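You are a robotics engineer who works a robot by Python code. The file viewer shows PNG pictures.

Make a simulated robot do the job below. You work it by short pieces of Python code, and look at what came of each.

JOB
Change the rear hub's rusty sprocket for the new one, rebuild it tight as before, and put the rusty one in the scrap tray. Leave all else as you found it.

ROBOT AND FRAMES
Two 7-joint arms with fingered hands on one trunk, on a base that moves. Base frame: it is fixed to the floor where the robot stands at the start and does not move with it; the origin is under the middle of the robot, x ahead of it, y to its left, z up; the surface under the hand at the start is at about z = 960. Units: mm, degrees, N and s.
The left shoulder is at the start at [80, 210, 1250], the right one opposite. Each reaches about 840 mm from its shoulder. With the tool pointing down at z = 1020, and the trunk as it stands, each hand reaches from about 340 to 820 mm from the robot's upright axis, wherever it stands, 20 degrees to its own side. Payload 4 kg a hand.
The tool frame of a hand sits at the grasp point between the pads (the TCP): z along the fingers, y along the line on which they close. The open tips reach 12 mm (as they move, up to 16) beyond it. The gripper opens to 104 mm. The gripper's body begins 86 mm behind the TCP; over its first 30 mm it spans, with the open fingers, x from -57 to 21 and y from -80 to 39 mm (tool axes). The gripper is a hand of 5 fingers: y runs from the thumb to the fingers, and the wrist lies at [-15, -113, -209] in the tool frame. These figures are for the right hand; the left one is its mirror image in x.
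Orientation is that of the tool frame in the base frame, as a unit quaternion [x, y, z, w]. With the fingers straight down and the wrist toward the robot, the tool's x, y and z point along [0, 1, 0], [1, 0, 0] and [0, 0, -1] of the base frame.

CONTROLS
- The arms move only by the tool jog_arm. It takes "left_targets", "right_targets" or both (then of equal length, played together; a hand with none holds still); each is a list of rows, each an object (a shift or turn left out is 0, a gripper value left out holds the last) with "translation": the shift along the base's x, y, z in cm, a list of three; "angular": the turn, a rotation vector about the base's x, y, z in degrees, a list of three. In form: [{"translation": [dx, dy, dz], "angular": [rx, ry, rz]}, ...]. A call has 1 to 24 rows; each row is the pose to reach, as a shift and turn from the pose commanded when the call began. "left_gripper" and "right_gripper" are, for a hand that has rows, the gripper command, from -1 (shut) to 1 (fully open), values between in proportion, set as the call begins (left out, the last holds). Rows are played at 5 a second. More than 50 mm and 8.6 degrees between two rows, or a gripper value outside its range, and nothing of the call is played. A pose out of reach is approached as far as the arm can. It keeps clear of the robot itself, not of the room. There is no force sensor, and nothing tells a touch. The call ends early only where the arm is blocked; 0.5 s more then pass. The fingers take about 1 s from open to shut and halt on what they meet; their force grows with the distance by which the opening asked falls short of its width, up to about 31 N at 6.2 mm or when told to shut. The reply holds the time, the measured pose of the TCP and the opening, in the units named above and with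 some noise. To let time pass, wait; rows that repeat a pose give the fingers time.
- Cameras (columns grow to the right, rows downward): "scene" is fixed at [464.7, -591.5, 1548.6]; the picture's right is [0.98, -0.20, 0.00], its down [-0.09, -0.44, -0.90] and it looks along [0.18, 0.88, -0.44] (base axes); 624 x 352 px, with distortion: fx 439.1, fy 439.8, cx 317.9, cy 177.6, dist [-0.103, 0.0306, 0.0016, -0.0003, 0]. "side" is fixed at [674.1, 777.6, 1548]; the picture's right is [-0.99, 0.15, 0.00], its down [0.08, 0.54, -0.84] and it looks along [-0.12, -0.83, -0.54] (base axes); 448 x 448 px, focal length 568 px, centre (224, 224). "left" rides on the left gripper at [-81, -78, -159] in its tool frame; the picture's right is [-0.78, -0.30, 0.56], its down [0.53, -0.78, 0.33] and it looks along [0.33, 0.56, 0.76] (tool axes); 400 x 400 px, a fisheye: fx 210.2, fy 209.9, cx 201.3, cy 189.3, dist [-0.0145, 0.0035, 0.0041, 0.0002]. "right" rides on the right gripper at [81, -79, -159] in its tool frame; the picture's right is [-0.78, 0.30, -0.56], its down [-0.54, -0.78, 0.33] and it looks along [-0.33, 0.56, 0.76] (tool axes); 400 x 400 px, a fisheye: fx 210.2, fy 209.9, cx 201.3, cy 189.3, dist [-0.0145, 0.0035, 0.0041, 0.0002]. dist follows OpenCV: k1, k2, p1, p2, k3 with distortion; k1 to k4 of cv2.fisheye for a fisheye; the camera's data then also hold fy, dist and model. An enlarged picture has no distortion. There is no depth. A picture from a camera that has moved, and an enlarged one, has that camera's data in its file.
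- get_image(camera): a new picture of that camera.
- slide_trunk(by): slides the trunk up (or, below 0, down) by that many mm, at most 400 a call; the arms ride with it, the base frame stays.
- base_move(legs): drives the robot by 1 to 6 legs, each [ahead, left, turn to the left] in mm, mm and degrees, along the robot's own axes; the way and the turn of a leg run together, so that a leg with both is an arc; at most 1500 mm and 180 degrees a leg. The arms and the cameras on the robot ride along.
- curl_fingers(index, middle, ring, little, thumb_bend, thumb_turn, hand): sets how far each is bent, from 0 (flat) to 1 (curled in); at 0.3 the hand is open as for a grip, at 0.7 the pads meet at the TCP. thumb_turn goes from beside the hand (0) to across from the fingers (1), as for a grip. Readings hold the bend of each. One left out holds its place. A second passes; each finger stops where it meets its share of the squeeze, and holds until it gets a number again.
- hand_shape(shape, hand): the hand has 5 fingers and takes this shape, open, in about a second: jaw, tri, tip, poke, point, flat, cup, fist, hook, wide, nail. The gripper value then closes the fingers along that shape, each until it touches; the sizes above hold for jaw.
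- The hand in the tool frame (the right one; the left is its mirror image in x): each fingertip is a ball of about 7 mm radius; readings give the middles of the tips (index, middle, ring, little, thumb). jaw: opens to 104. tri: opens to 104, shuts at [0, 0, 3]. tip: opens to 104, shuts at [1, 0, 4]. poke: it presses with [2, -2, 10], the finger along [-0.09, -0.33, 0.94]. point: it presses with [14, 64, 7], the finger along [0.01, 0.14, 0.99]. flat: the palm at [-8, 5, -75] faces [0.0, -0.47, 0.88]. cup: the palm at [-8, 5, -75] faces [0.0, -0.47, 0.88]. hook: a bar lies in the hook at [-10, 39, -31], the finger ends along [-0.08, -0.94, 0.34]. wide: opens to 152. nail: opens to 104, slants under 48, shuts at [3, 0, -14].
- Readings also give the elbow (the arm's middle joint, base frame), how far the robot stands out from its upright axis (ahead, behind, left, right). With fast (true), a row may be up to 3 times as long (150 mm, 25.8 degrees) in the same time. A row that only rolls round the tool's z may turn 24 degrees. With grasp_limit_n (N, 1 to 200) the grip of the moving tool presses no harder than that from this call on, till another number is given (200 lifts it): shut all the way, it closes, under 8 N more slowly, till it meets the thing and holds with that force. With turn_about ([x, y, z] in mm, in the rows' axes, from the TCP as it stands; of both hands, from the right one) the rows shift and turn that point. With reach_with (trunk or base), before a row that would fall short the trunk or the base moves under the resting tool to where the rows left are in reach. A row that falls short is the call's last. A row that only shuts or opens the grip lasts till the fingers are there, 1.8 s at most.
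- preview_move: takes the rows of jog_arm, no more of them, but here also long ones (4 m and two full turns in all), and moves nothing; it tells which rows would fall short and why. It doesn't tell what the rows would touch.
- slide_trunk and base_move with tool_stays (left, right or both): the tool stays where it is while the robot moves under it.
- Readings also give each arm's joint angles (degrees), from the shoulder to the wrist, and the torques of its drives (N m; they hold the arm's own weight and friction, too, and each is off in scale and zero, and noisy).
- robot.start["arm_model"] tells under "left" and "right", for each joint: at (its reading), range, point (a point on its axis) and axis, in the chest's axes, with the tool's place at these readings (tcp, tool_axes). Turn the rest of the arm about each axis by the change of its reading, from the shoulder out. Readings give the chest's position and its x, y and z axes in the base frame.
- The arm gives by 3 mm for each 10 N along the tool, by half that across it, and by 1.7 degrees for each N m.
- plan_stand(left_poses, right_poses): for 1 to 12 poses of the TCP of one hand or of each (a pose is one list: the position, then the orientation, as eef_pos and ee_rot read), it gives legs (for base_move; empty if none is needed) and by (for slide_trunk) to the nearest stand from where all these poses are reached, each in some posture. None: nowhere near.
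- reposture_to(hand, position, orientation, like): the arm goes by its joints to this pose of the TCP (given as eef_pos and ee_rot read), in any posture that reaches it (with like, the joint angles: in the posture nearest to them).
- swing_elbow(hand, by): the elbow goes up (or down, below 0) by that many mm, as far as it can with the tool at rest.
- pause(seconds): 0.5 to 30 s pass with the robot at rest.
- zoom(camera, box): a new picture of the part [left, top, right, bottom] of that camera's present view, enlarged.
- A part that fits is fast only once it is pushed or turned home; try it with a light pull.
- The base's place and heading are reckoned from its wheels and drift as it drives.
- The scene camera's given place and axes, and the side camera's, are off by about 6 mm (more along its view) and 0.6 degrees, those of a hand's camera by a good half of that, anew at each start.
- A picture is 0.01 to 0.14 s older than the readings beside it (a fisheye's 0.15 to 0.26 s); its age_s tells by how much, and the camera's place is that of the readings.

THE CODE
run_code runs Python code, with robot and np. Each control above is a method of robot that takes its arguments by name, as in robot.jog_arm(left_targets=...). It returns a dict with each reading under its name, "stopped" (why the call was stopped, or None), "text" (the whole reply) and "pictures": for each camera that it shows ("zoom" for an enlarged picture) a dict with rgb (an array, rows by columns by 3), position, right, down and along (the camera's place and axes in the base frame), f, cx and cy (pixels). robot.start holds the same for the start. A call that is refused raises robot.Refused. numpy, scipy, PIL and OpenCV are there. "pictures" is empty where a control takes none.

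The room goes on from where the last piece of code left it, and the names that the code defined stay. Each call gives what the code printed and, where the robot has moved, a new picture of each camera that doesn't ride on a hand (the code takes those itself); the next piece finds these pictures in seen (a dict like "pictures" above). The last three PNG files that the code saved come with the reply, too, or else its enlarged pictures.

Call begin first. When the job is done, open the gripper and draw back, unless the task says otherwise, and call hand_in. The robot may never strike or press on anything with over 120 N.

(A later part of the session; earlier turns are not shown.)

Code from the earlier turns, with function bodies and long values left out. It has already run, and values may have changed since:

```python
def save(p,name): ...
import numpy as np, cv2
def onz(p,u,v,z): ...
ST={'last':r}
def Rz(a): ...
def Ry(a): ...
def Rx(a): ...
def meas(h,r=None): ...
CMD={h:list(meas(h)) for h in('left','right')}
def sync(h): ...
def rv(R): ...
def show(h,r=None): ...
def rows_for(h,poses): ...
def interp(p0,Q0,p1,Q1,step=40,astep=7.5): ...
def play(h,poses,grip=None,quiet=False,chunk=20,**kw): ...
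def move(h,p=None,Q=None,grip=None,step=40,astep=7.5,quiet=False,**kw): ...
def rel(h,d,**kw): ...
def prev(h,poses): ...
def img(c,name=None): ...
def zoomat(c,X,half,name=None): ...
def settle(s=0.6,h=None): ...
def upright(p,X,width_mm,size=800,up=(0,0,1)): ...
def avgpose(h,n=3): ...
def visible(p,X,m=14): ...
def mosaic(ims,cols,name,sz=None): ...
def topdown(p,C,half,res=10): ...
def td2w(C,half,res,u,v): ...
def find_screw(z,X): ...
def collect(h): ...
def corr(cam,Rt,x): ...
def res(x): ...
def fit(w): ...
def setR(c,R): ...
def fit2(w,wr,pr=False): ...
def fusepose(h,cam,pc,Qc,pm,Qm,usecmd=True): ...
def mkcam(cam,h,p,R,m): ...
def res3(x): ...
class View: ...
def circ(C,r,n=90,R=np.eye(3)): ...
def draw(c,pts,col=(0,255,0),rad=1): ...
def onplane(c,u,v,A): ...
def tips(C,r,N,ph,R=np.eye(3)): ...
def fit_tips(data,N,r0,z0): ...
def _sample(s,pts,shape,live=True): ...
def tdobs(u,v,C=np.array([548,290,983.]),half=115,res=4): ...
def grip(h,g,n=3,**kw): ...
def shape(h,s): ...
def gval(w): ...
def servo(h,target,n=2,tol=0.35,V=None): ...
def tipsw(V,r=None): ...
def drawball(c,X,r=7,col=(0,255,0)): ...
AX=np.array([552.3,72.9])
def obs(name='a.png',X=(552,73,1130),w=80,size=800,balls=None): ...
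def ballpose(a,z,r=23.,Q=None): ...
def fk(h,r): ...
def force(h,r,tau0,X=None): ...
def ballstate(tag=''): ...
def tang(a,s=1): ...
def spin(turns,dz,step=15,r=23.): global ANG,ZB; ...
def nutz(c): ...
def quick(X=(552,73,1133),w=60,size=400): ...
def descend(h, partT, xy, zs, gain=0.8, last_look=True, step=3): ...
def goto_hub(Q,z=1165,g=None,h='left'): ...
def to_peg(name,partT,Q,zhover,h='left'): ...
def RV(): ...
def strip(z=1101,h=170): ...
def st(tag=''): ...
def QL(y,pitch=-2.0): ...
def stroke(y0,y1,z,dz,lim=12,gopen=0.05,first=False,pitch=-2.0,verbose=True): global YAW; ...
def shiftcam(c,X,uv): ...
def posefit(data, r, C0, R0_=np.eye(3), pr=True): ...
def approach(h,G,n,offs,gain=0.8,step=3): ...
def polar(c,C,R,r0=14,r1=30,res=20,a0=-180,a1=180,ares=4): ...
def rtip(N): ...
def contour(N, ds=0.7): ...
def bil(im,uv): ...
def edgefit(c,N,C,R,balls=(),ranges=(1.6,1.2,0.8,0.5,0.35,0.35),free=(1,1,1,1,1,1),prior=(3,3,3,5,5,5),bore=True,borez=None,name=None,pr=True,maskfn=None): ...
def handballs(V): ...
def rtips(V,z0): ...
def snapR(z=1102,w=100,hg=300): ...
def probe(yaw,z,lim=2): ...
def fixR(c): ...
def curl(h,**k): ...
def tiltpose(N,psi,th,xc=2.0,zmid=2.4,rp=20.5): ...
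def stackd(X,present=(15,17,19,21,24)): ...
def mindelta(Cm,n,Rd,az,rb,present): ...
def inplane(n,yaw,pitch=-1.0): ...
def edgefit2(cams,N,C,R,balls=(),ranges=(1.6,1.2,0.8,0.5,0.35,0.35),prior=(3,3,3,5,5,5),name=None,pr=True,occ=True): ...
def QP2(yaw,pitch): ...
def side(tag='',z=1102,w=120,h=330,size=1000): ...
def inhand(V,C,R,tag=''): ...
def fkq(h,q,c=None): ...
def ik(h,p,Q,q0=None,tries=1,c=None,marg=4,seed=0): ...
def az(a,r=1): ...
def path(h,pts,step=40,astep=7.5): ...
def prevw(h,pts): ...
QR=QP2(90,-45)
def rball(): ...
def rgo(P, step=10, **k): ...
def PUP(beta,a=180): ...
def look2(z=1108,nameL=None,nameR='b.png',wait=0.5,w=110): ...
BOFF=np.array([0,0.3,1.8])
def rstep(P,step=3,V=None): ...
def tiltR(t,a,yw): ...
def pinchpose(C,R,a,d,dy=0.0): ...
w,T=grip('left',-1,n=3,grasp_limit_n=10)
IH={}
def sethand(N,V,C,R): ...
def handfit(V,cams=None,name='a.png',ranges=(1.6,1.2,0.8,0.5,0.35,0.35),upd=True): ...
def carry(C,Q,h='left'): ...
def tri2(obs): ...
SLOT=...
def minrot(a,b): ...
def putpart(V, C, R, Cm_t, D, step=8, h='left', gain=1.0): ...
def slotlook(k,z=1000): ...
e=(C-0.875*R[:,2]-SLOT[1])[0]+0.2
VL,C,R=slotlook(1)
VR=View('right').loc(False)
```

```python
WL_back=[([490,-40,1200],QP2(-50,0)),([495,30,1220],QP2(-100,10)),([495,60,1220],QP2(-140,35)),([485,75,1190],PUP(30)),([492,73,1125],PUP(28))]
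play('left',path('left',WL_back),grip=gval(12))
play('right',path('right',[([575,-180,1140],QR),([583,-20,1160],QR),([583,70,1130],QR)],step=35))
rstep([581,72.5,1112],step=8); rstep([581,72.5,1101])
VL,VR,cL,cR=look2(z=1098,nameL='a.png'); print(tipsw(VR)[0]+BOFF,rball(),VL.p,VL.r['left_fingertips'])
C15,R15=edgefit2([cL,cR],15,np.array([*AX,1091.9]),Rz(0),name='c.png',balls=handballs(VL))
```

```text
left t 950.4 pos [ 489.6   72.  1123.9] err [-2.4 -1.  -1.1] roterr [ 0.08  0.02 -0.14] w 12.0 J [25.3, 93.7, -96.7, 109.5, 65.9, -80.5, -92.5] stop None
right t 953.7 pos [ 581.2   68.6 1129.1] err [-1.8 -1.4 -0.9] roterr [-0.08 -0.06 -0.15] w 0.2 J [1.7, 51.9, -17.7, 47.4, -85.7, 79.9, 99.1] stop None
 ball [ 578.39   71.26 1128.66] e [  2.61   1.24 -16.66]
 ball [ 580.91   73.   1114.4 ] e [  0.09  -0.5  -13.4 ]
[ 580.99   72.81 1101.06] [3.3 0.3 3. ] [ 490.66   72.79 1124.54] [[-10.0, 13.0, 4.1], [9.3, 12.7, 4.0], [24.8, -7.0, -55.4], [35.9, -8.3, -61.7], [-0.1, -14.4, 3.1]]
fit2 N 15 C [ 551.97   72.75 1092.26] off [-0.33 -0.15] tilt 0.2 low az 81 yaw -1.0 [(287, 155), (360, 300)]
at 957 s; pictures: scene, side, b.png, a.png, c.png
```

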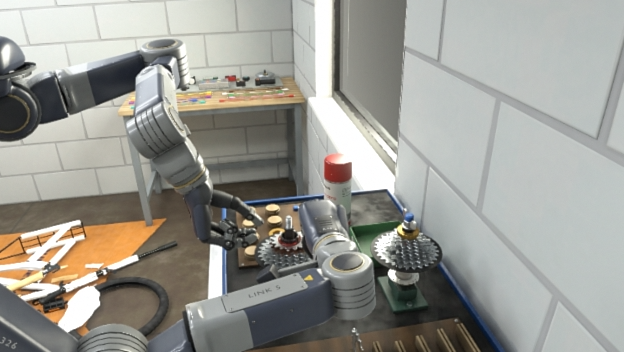

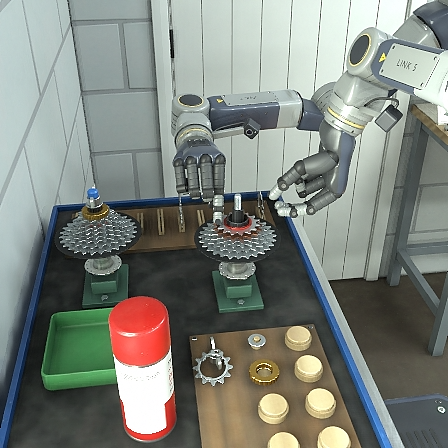

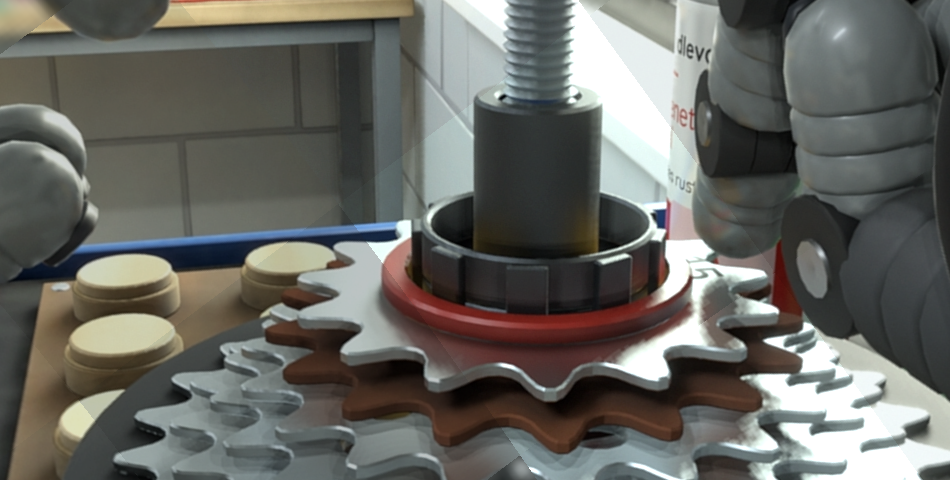

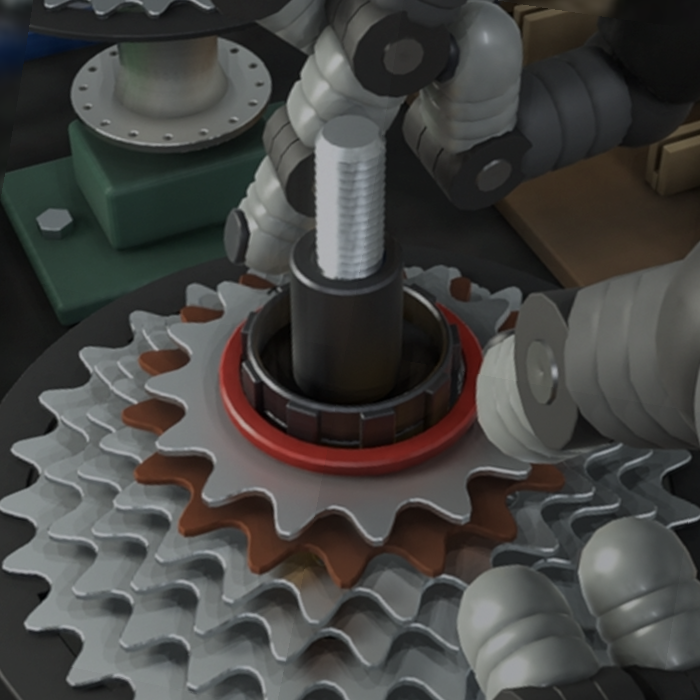

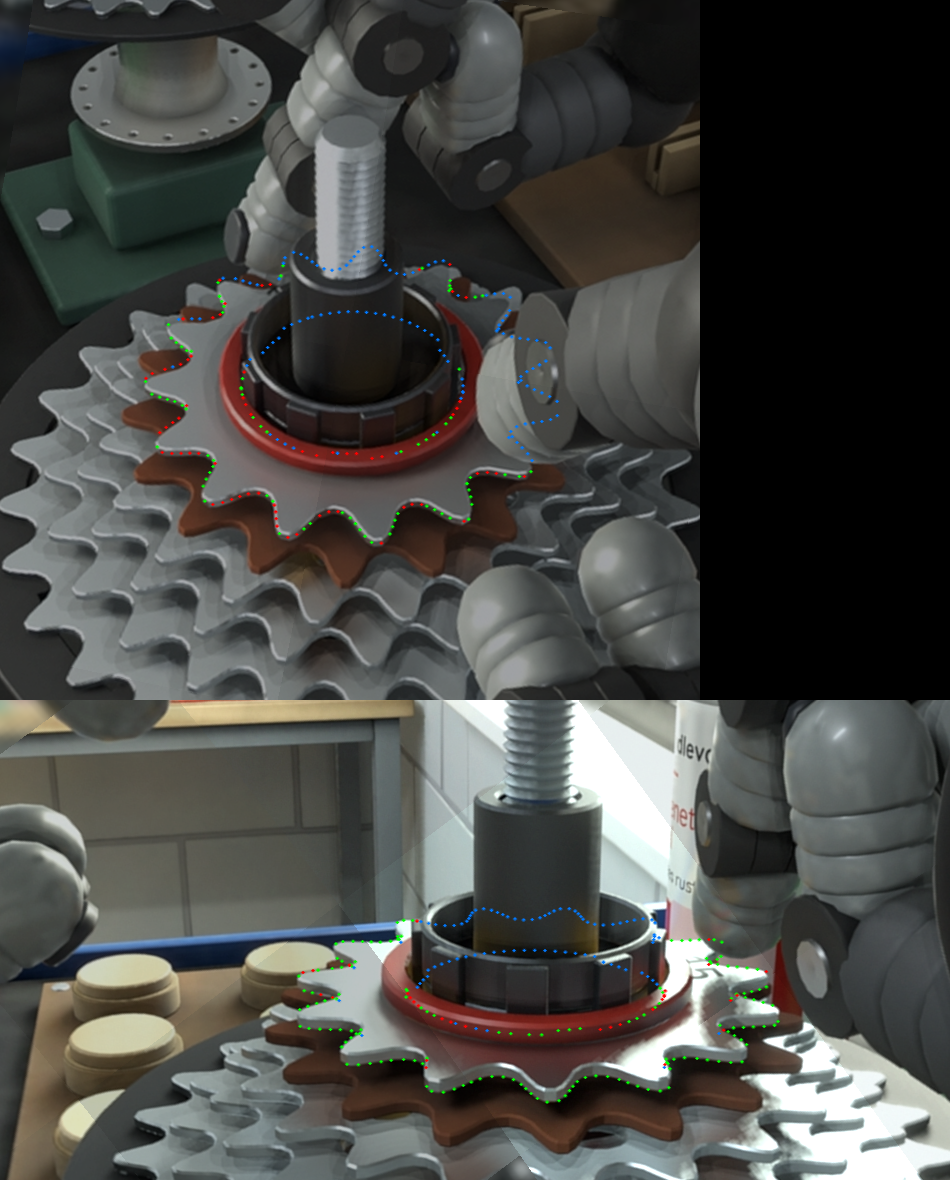

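```python
tauR=np.array(ST['last']['right_joint torques'])
rel('right',[0,-1.5,-7],step=2,quiet=True)
VL,VR,cL,cR=look2(z=1098); print(tipsw(VR)[0]+BOFF,rball(),force('right',ST['last'],tauR))
C15,R15=edgefit2([cL,cR],15,np.array([AX[0]+0.3,AX[1],1096.2]),tiltR(11,0,-1),name='c.png',balls=handballs(VL),ranges=(2.5,2,1.6,1.2,0.8,0.5,0.35,0.35),prior=(3,3,3,6,6,3))
```

```text
[ 581.85   71.67 1095.93] [2.7 0.4 2.8] [0.06 0.87 4.44]
fit2 N 15 C [ 552.27   73.11 1096.01] off [-0.03  0.21] tilt 11.5 low az 3 yaw -1.6 [(313, 240), (353, 294)]
at 959 s; pictures: scene, side, b.png, c.png
```

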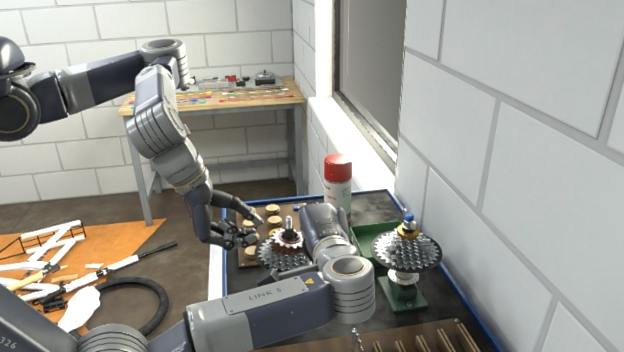

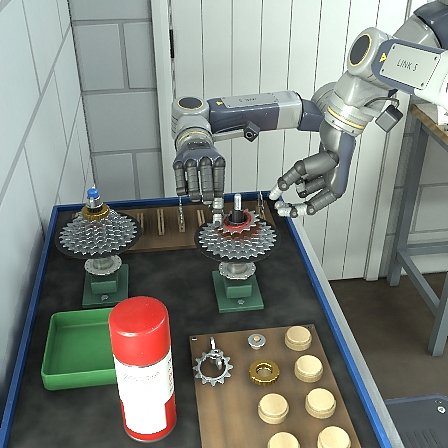

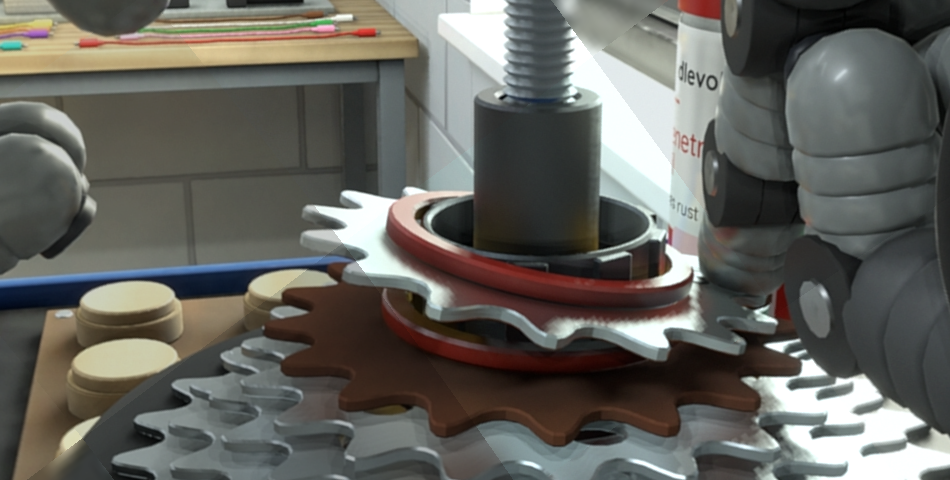

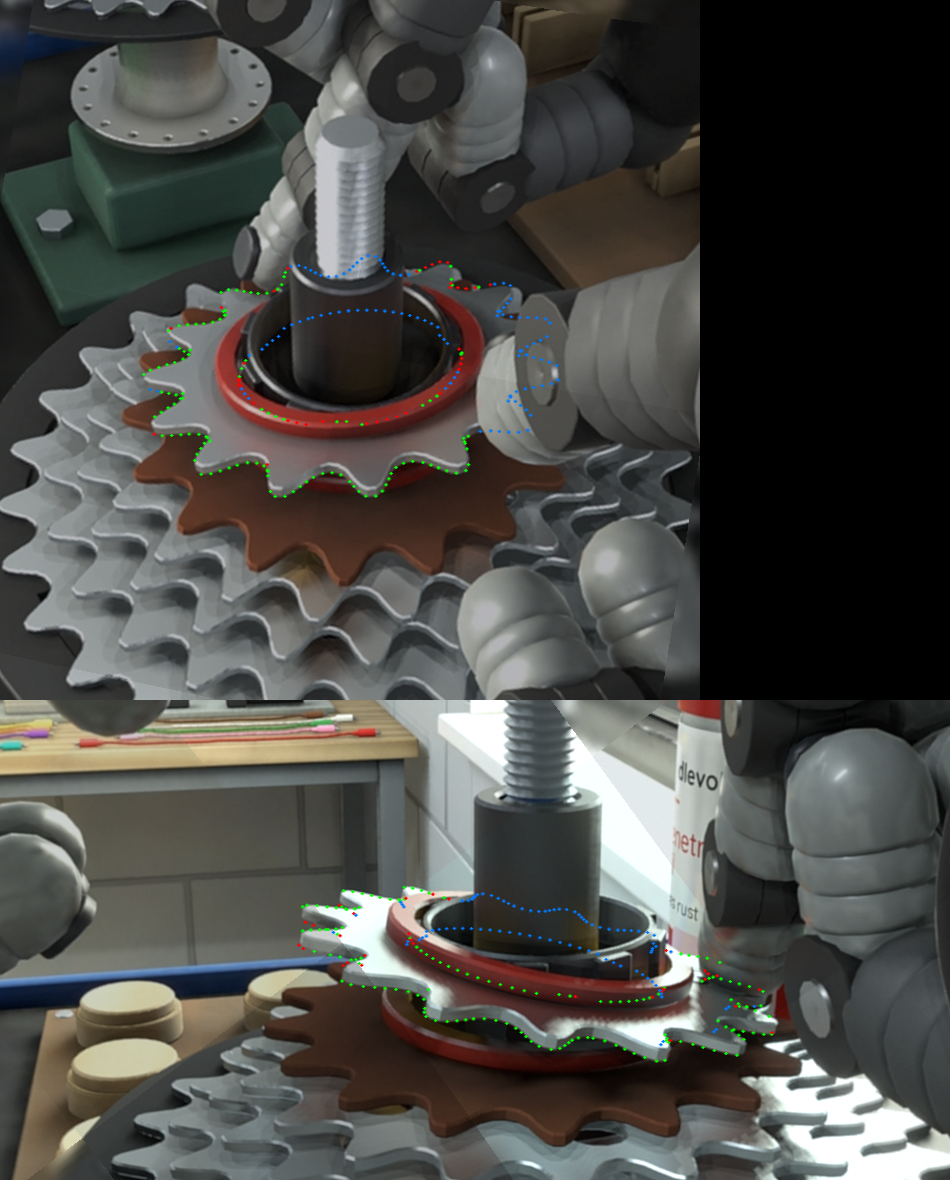

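```python
w,T=grip('left',gval(7),n=5); settle(0.4); T=np.array(ST['last']['left_fingertips']); print(w,T[[0,1,4]].tolist())
FT=np.array([0.0,(T[0,1]+T[1,1])/2,3.7])
Qw=Rx(-5)@PUP(26,180); print('middle-index dz',(Qw@[17.5,0,0]))
def wedgeG(x,z,y=-3.5,Q=None): return np.array([AX[0]-x,AX[1]+y,z])-(Qw if Q is None else Q)@FT
move('left',wedgeG(52,1099)+[1.3,0.2,0.4],Qw,step=8,quiet=True)
def lgo(G,step=3,V=None,Q=None):
    V=V or View('left').loc(False); e=G-V.p; print(' left at',V.p,'n',len(V.obs),'e',e); move('left',CMD['left'][0]+e,Q,step=step,quiet=True)
lgo(wedgeG(42,1096.0)); lgo(wedgeG(36,1095.5)); 
VL,VR,cL,cR=look2(z=1098,nameL='a.png'); print(VL.p-wedgeG(36,1095.5),tipsw(VL)[[0,1,4]]-[*AX,0])
tau0=np.array(ST['last']['left_joint torques'])
```

```text
Traceback (most recent call last):
  File "code148", line 1, in <module>
    w,T=grip('left',gval(7),n=5); settle(0.4); T=np.array(ST['last']['left_fingertips']); print(w,T[[0,1,4]].tolist())
                                  ~~~~~~^^^^^
  File "code9", line 3, in settle
    r=robot.pause(seconds=s); ST['last']=r
Refused: 0.4 is not a number from 0.5 to 30
at 961 s; pictures: scene, side
```

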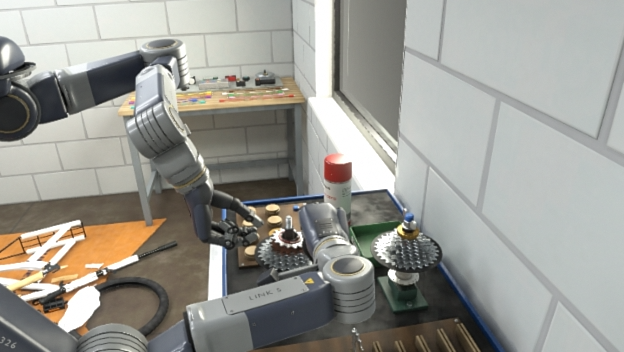

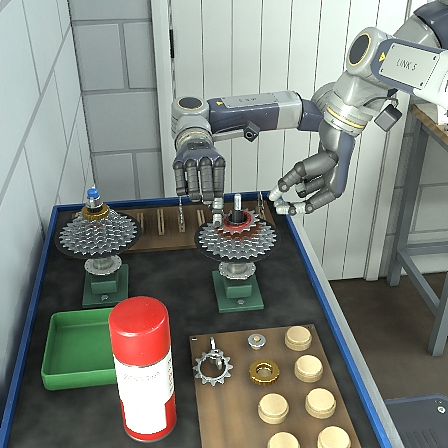

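```python
settle(0.5); T=np.array(ST['last']['left_fingertips']); print(T[[0,1,4]].tolist())
FT=np.array([0.0,(T[0,1]+T[1,1])/2,3.7])
Qw=Rx(-5)@PUP(26,180); print('middle-index dz',(Qw@[17.5,0,0]))
def wedgeG(x,z,y=-3.5,Q=None): return np.array([AX[0]-x,AX[1]+y,z])-(Qw if Q is None else Q)@FT
move('left',wedgeG(52,1099)+[1.3,0.2,0.4],Qw,step=8,quiet=True)
def lgo(G,step=3,V=None,Q=None):
    V=V or View('left').loc(False); e=G-V.p; print(' left at',V.p,'n',len(V.obs),'e',e); move('left',CMD['left'][0]+e,Q,step=step,quiet=True)
lgo(wedgeG(42,1096.0)); lgo(wedgeG(36,1095.5)); 
VL,VR,cL,cR=look2(z=1098,nameL='a.png'); print(VL.p-wedgeG(36,1095.5),tipsw(VL)[[0,1,4]]-[*AX,0])
tau0=np.array(ST['last']['left_joint torques'])
```

```text
[[-8.9, 9.5, 3.3], [8.2, 11.2, 4.3], [-0.2, -10.6, 4.0]]
middle-index dz [ -0.   -17.43   1.53]
 left at [ 502.14   69.18 1112.06] n 2 e [ 9.37  1.17 -5.17]
 left at [ 511.02   70.35 1106.46] n 2 e [ 6.49 -0.   -0.08]
[ 0.52  0.25 -0.9 ] [[ -35.68    5.56 1094.02]
 [ -36.01  -12.12 1094.99]
 [ -26.04   -1.47 1113.22]]
at 966 s; pictures: scene, side, b.png, a.png
```

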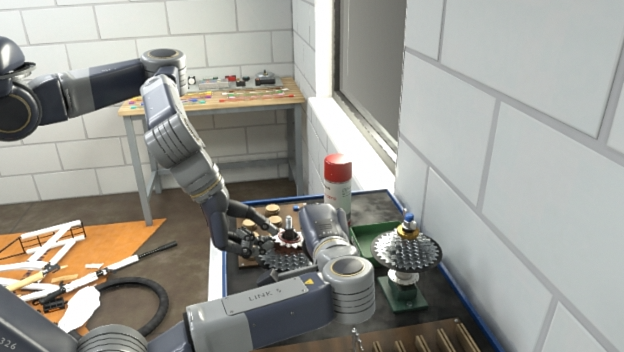

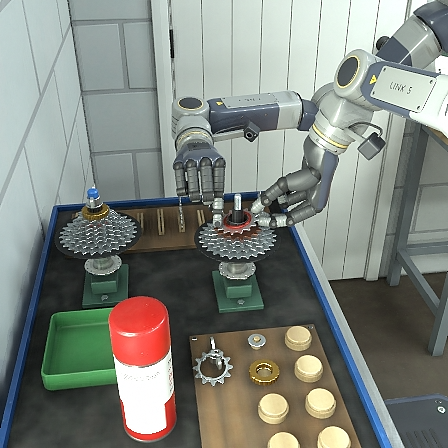

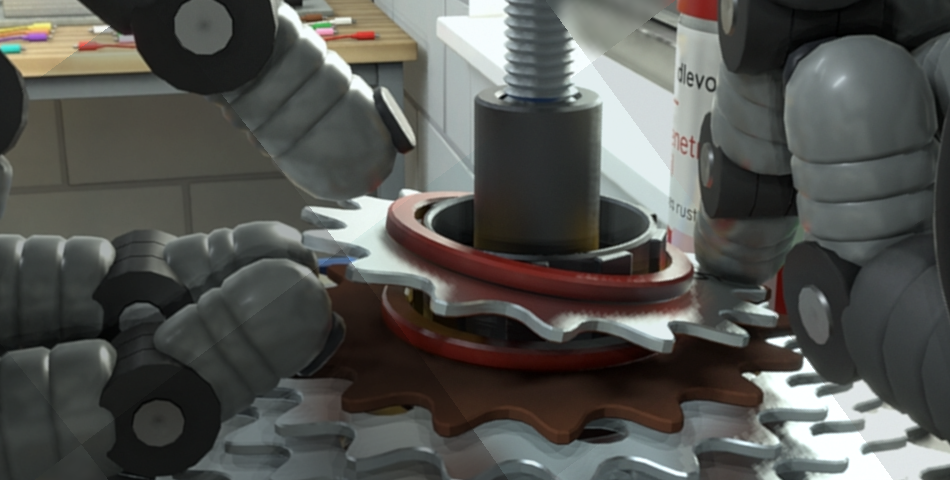

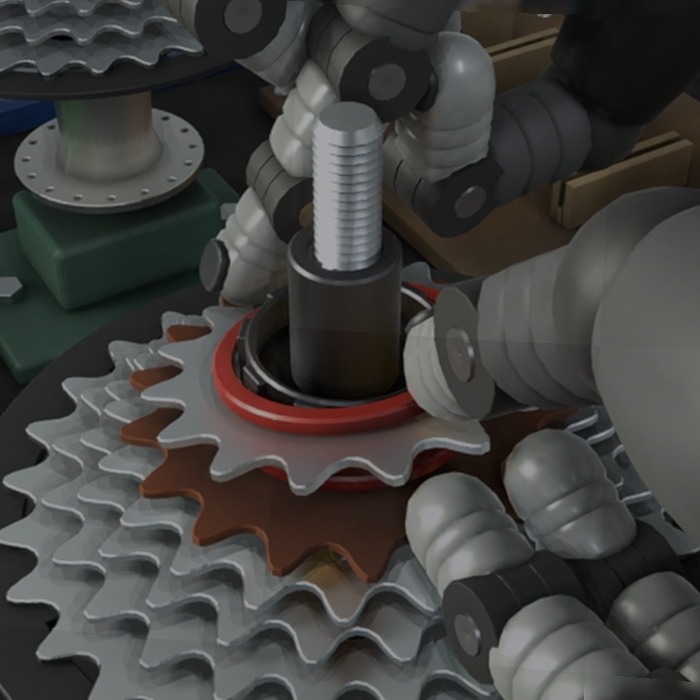

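```python
rel('left',[5.5,0,1.2],step=2,quiet=True); st('in')
rel('right',[0,0,2],quiet=True)
VL,VR,cL,cR=look2(z=1100); print(tipsw(VL)[[0,1,4]]-[*AX,0]); st()
C15,R15=edgefit2([cL,cR],15,C15,R15,name='c.png',balls=handballs(VL),ranges=(2.5,2,1.6,1.2,0.8,0.5,0.35,0.35),prior=(3,3,3,6,6,3)); inhand(VL,C15,R15)
```

```text
in pos [ 521.5   71.7 1107.2] err [-2.67 -0.02  0.97] rot [ 0.18 -0.15 -0.23] w 5.8 [[-9.3, 10.6, 3.7], [9.1, 10.7, 3.3], [-0.2, -10.6, 4.0]] F [-3.84  0.02  2.61] t7 -0.02
[[ -31.06    6.53 1095.43]
 [ -31.07  -11.95 1097.63]
 [ -21.57   -0.97 1115.07]]
 pos [ 522.    72.  1107.2] err [-2.17  0.28  0.97] rot [ 0.18 -0.15 -0.23] w 4.1 [[-9.3, 10.6, 3.7], [9.3, 10.0, 3.5], [-0.2, -10.6, 4.0]] F [-3.01 -0.26  2.21] t7 0.03
fit2 N 15 C [ 551.94   73.03 1095.71] off [-0.36  0.13] tilt 11.7 low az 2 yaw -1.5 [(203, 125), (236, 158)]
 centre in tool [-3.11 -1.74 31.67] n in tool [ 0.07 -0.97 -0.24] delta [-5.56 -3.54 15.54] r [30.69 32.76 24.72]
at 968 s; pictures: scene, side, b.png, c.png
```

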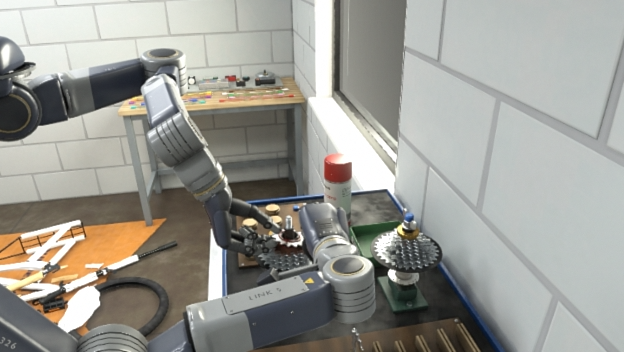

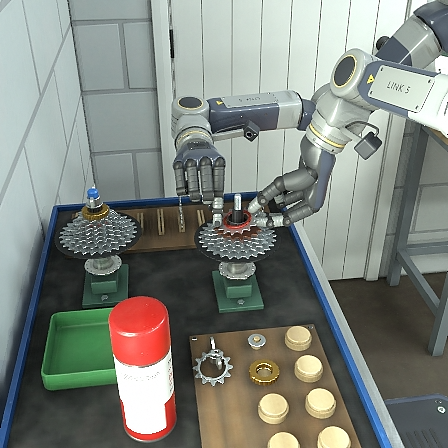

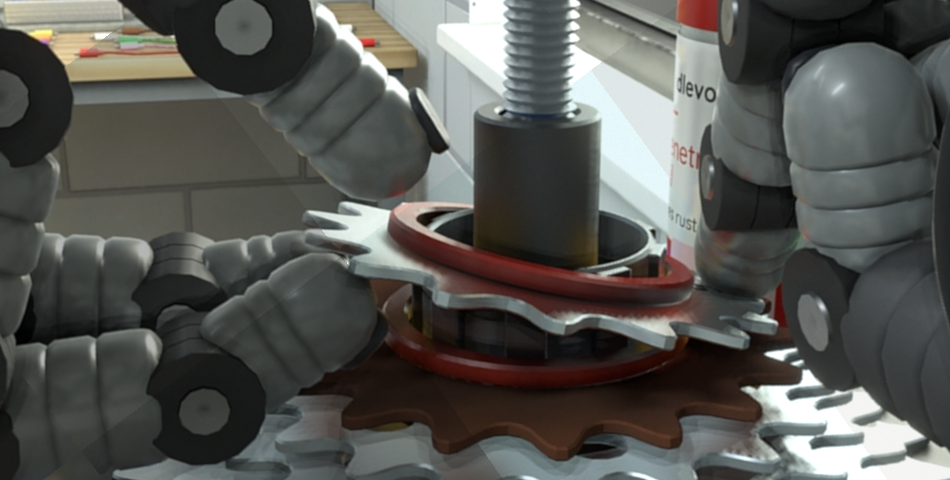

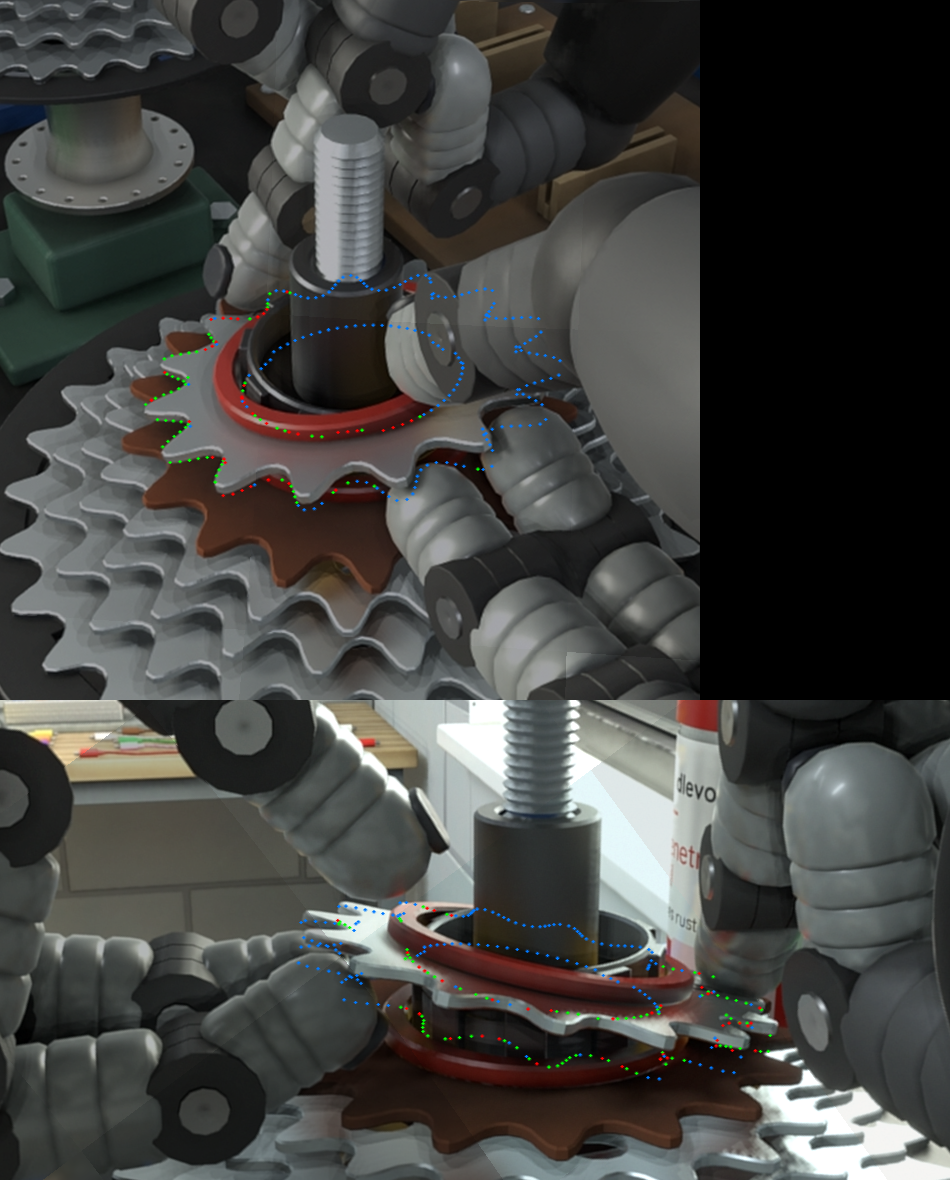

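```python
rel('right',[3,0,8],step=5,quiet=True); rel('right',[10,0,0],quiet=True)
Qw=Rx(-2)@PUP(24,180)
VL=View('left',wait=0).loc(False); lgo(wedgeG(28,1098.5,-1.5),V=VL,Q=Qw,step=1.5)
VL,VR,cL,cR=look2(z=1100); print(tipsw(VL)[[0,1,4]]-[*AX,0]); st()
C15,R15=edgefit2([cL,cR],15,np.array([552.3,73,1099]),tiltR(14,12,-1),name='c.png',balls=handballs(VL),ranges=(2.5,2,1.6,1.2,0.8,0.5,0.35,0.35),prior=(3,3,3,6,6,3)); inhand(VL,C15,R15)
```

```text
left at [ 523.19   70.99 1106.82] n 2 e [1.94 0.79 2.63]
[[ -28.6     7.4  1097.73]
 [ -28.65  -10.89 1098.33]
 [ -19.77   -0.86 1117.33]]
 pos [ 524.1   72.2 1108.5] err [-2.01 -0.31 -0.36] rot [-0.16  0.19  0.05] w 5.5 [[-9.2, 10.6, 3.8], [9.1, 10.7, 3.8], [-0.2, -10.6, 4.0]] F [-3.24 -0.37 -0.19] t7 -0.03
fit2 N 15 C [ 552.73   73.46 1098.11] off [0.43 0.56] tilt 14.8 low az 19 yaw -0.8 [(235, 210), (264, 220)]
 centre in tool [-2.32 -0.51 30.41] n in tool [-0.05 -0.98 -0.18] delta [-5.91 -6.88 14.47] r [29.05 30.28 24.38]
at 971 s; pictures: scene, side, b.png, c.png
```

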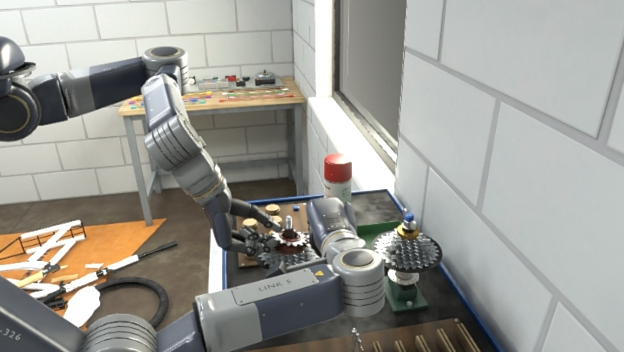

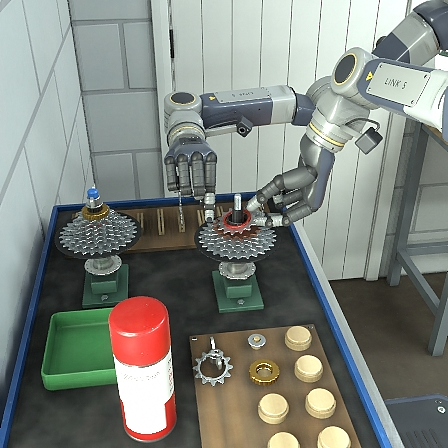

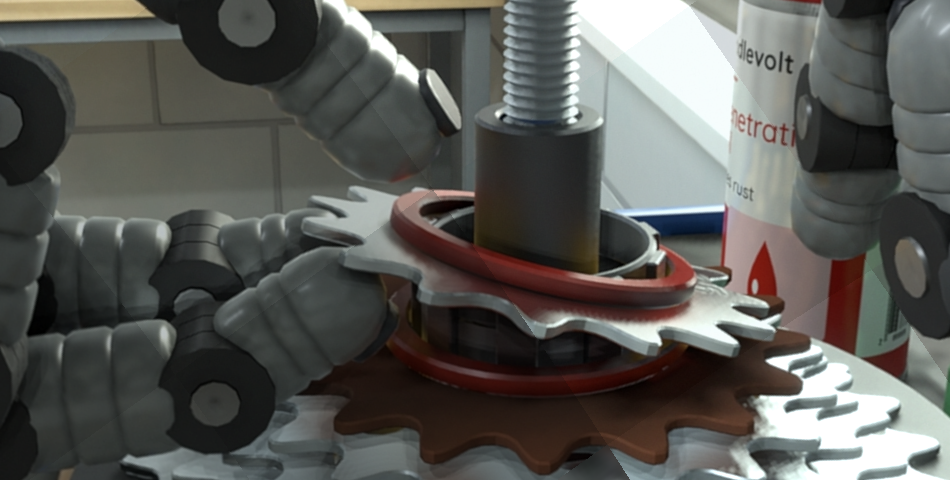

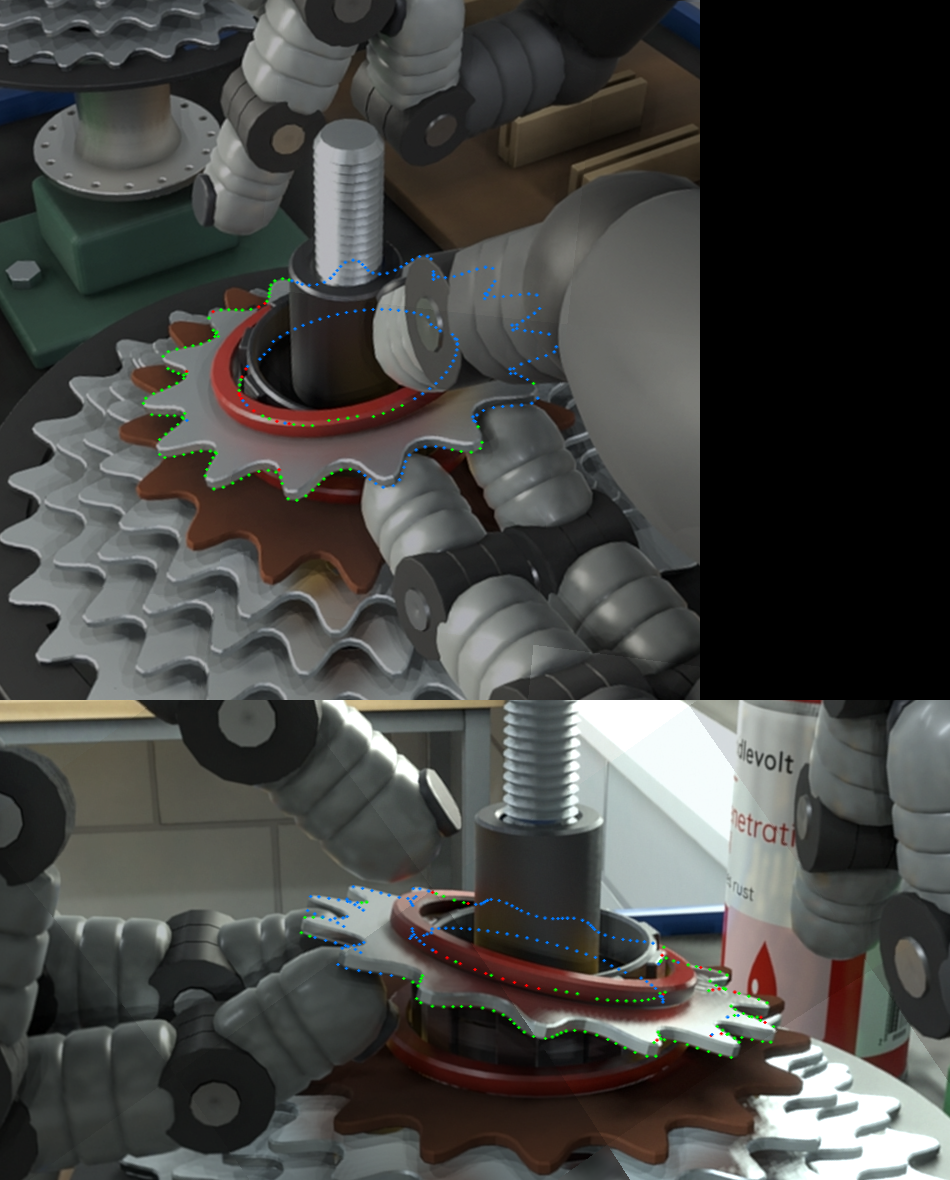

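```python
move('left',CMD['left'][0]+[0.8,2.0,0],PUP(22,181),step=1.5,quiet=True)
w,T=grip('left',-1,n=3,grasp_limit_n=10); print(ST['last']['t'],w,T[[0,1,4]].tolist())
VL,VR,cL,cR=look2(z=1102); print(tipsw(VL)[[0,1,4]]-[*AX,0]); st()
C15,R15=edgefit2([cL,cR],15,np.array([553.3,73.3,1100]),tiltR(19,3,-1),name='c.png',balls=handballs(VL),ranges=(2.5,2,1.6,1.2,0.8,0.5,0.35,0.35),prior=(3,3,3,6,6,3)); inhand(VL,C15,R15)
```

```text
974.0 0.0 [[-9.4, 7.6, 3.2], [8.2, 5.0, 3.3], [-0.2, -5.9, 2.1]]
[[ -26.94    9.59 1101.72]
 [ -25.6    -7.99 1104.07]
 [ -22.96   -0.06 1114.61]]
 pos [ 524.    74.2 1109.6] err [-2.91 -0.31  0.74] rot [ 0.06  0.15 -0.08] w 0.0 [[-9.4, 7.6, 3.2], [8.2, 5.0, 3.3], [0.3, -5.8, 1.9]] F [-1.34 -0.51 -0.24] t7 -0.01
fit2 N 15 C [ 552.7    72.16 1101.37] off [ 0.4  -0.74] tilt 19.7 low az 6 yaw -3.2 [(121, 74), (256, 174)]
 centre in tool [ 1.38 -1.44 28.56] n in tool [-0.03 -1.   -0.04] delta [-7.6  -5.54  5.54] r [27.98 26.36 26.46]
at 974 s; pictures: scene, side, b.png, c.png
```

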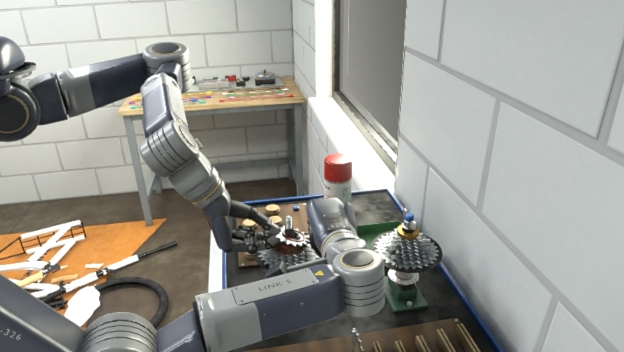

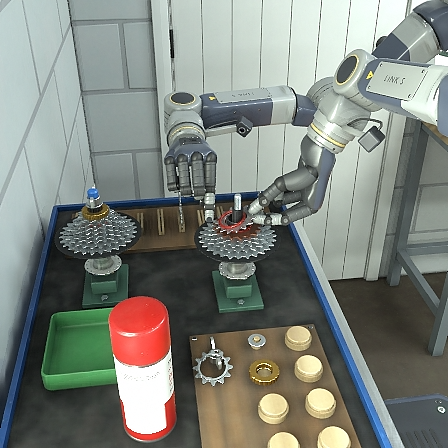

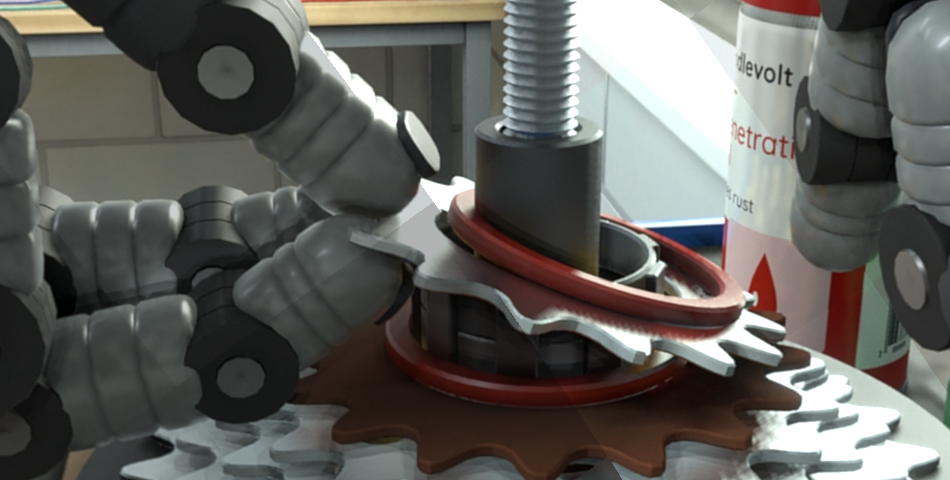

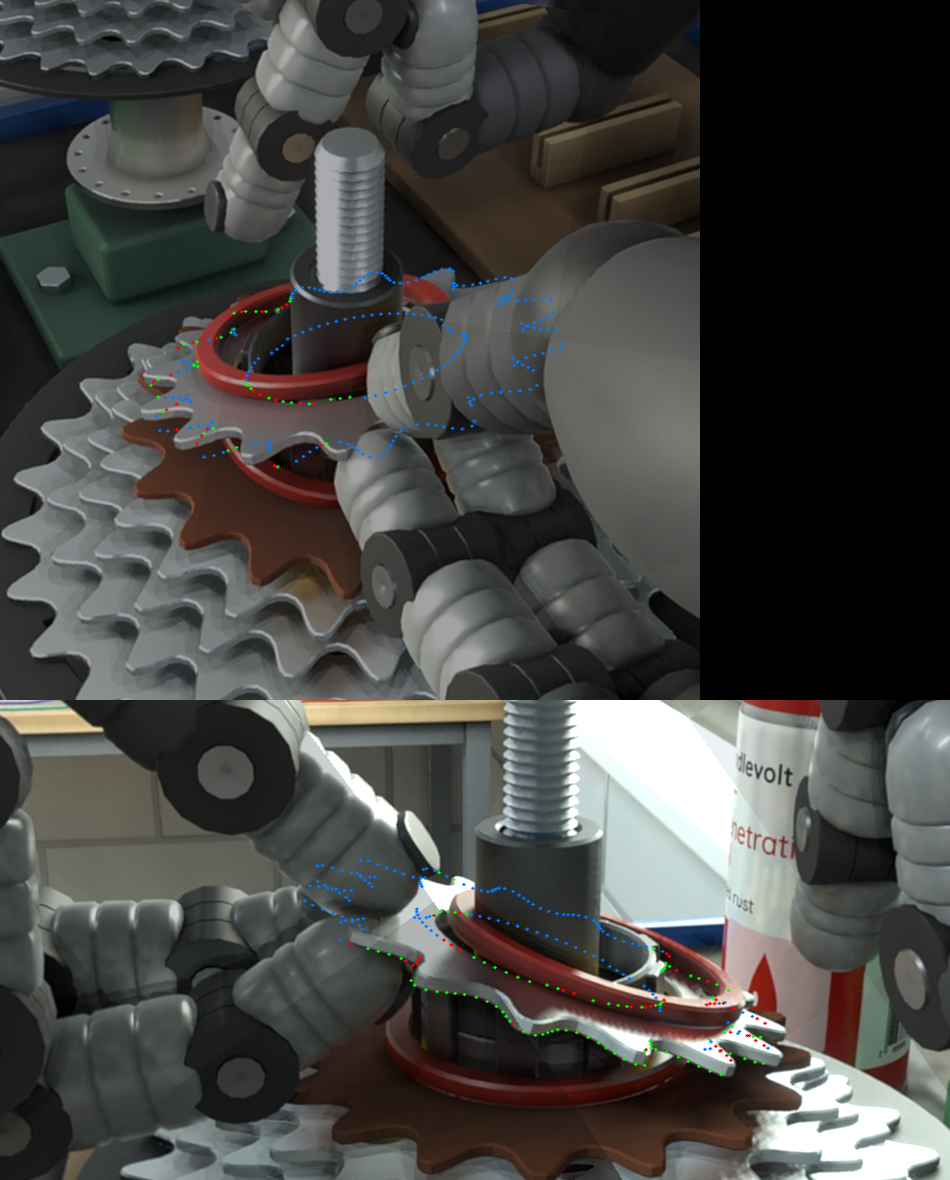

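```python
C15,R15=edgefit2([cL,cR],15,np.array([553.3,72.5,1101.8]),tiltR(23,6,-3),name='c.png',balls=handballs(VL),ranges=(2.0,1.6,1.2,0.8,0.5,0.35,0.35),prior=(3,3,3,6,6,3)); inhand(VL,C15,R15)
sethand(15,VL,C15,R15); dc=CMD['left'][0]-VL.p
def carry2(C,Rn,dc=None):
    # hand pose that puts the held plate's top centre at C with axes Rn
    Q=Rn@IH['R'].T; return np.array(C,float)-Q@IH['C']+(DC if dc is None else dc),Q
DC=dc
play('left',path('left',[carry2([AX[0]+0.6,AX[1],1107],tiltR(12,3,-3)),carry2([AX[0]+0.5,AX[1],1111],tiltR(4,0,-3)),carry2([AX[0]+0.5,AX[1],1114],tiltR(0,0,-3))],step=3,astep=3),quiet=True)
VL,VR,cL,cR=look2(z=1112); st(); C,R=handfit(VL,[cL,cR],name='a.png')
```

```text
fit2 N 15 C [ 553.33   72.14 1101.63] off [ 1.03 -0.76] tilt 21.2 low az 11 yaw -2.9 [(113, 79), (269, 163)]
 centre in tool [ 1.44 -1.91 29.02] n in tool [-0.07 -1.   -0.02] delta [-8.24 -6.81  4.52] r [28.41 26.62 27.05]
 pos [ 522.8   73.5 1111.9] err [-2.43 -1.56  1.08] rot [ 0.01  0.03 -0.34] w 0.0 [[-9.4, 7.6, 3.2], [8.5, 4.6, 3.8], [-1.1, -6.1, 2.4]] F [-1.15 -0.41 -0.76] t7 -0.04
fit2 N 15 C [ 552.15   72.3  1115.12] off [-0.15 -0.6 ] tilt 1.5 low az 14 yaw -2.7 [(170, 113), (296, 181)]
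 centre in tool [ 1.29 -1.82 29.08] n in tool [-0.07 -1.    0.  ] delta [-8.73 -7.03  4.33] r [28.23 26.14 26.78]
 spin in hand [-0.4  1.4  0.6]
at 977 s; pictures: scene, side, c.png, b.png, a.png
```

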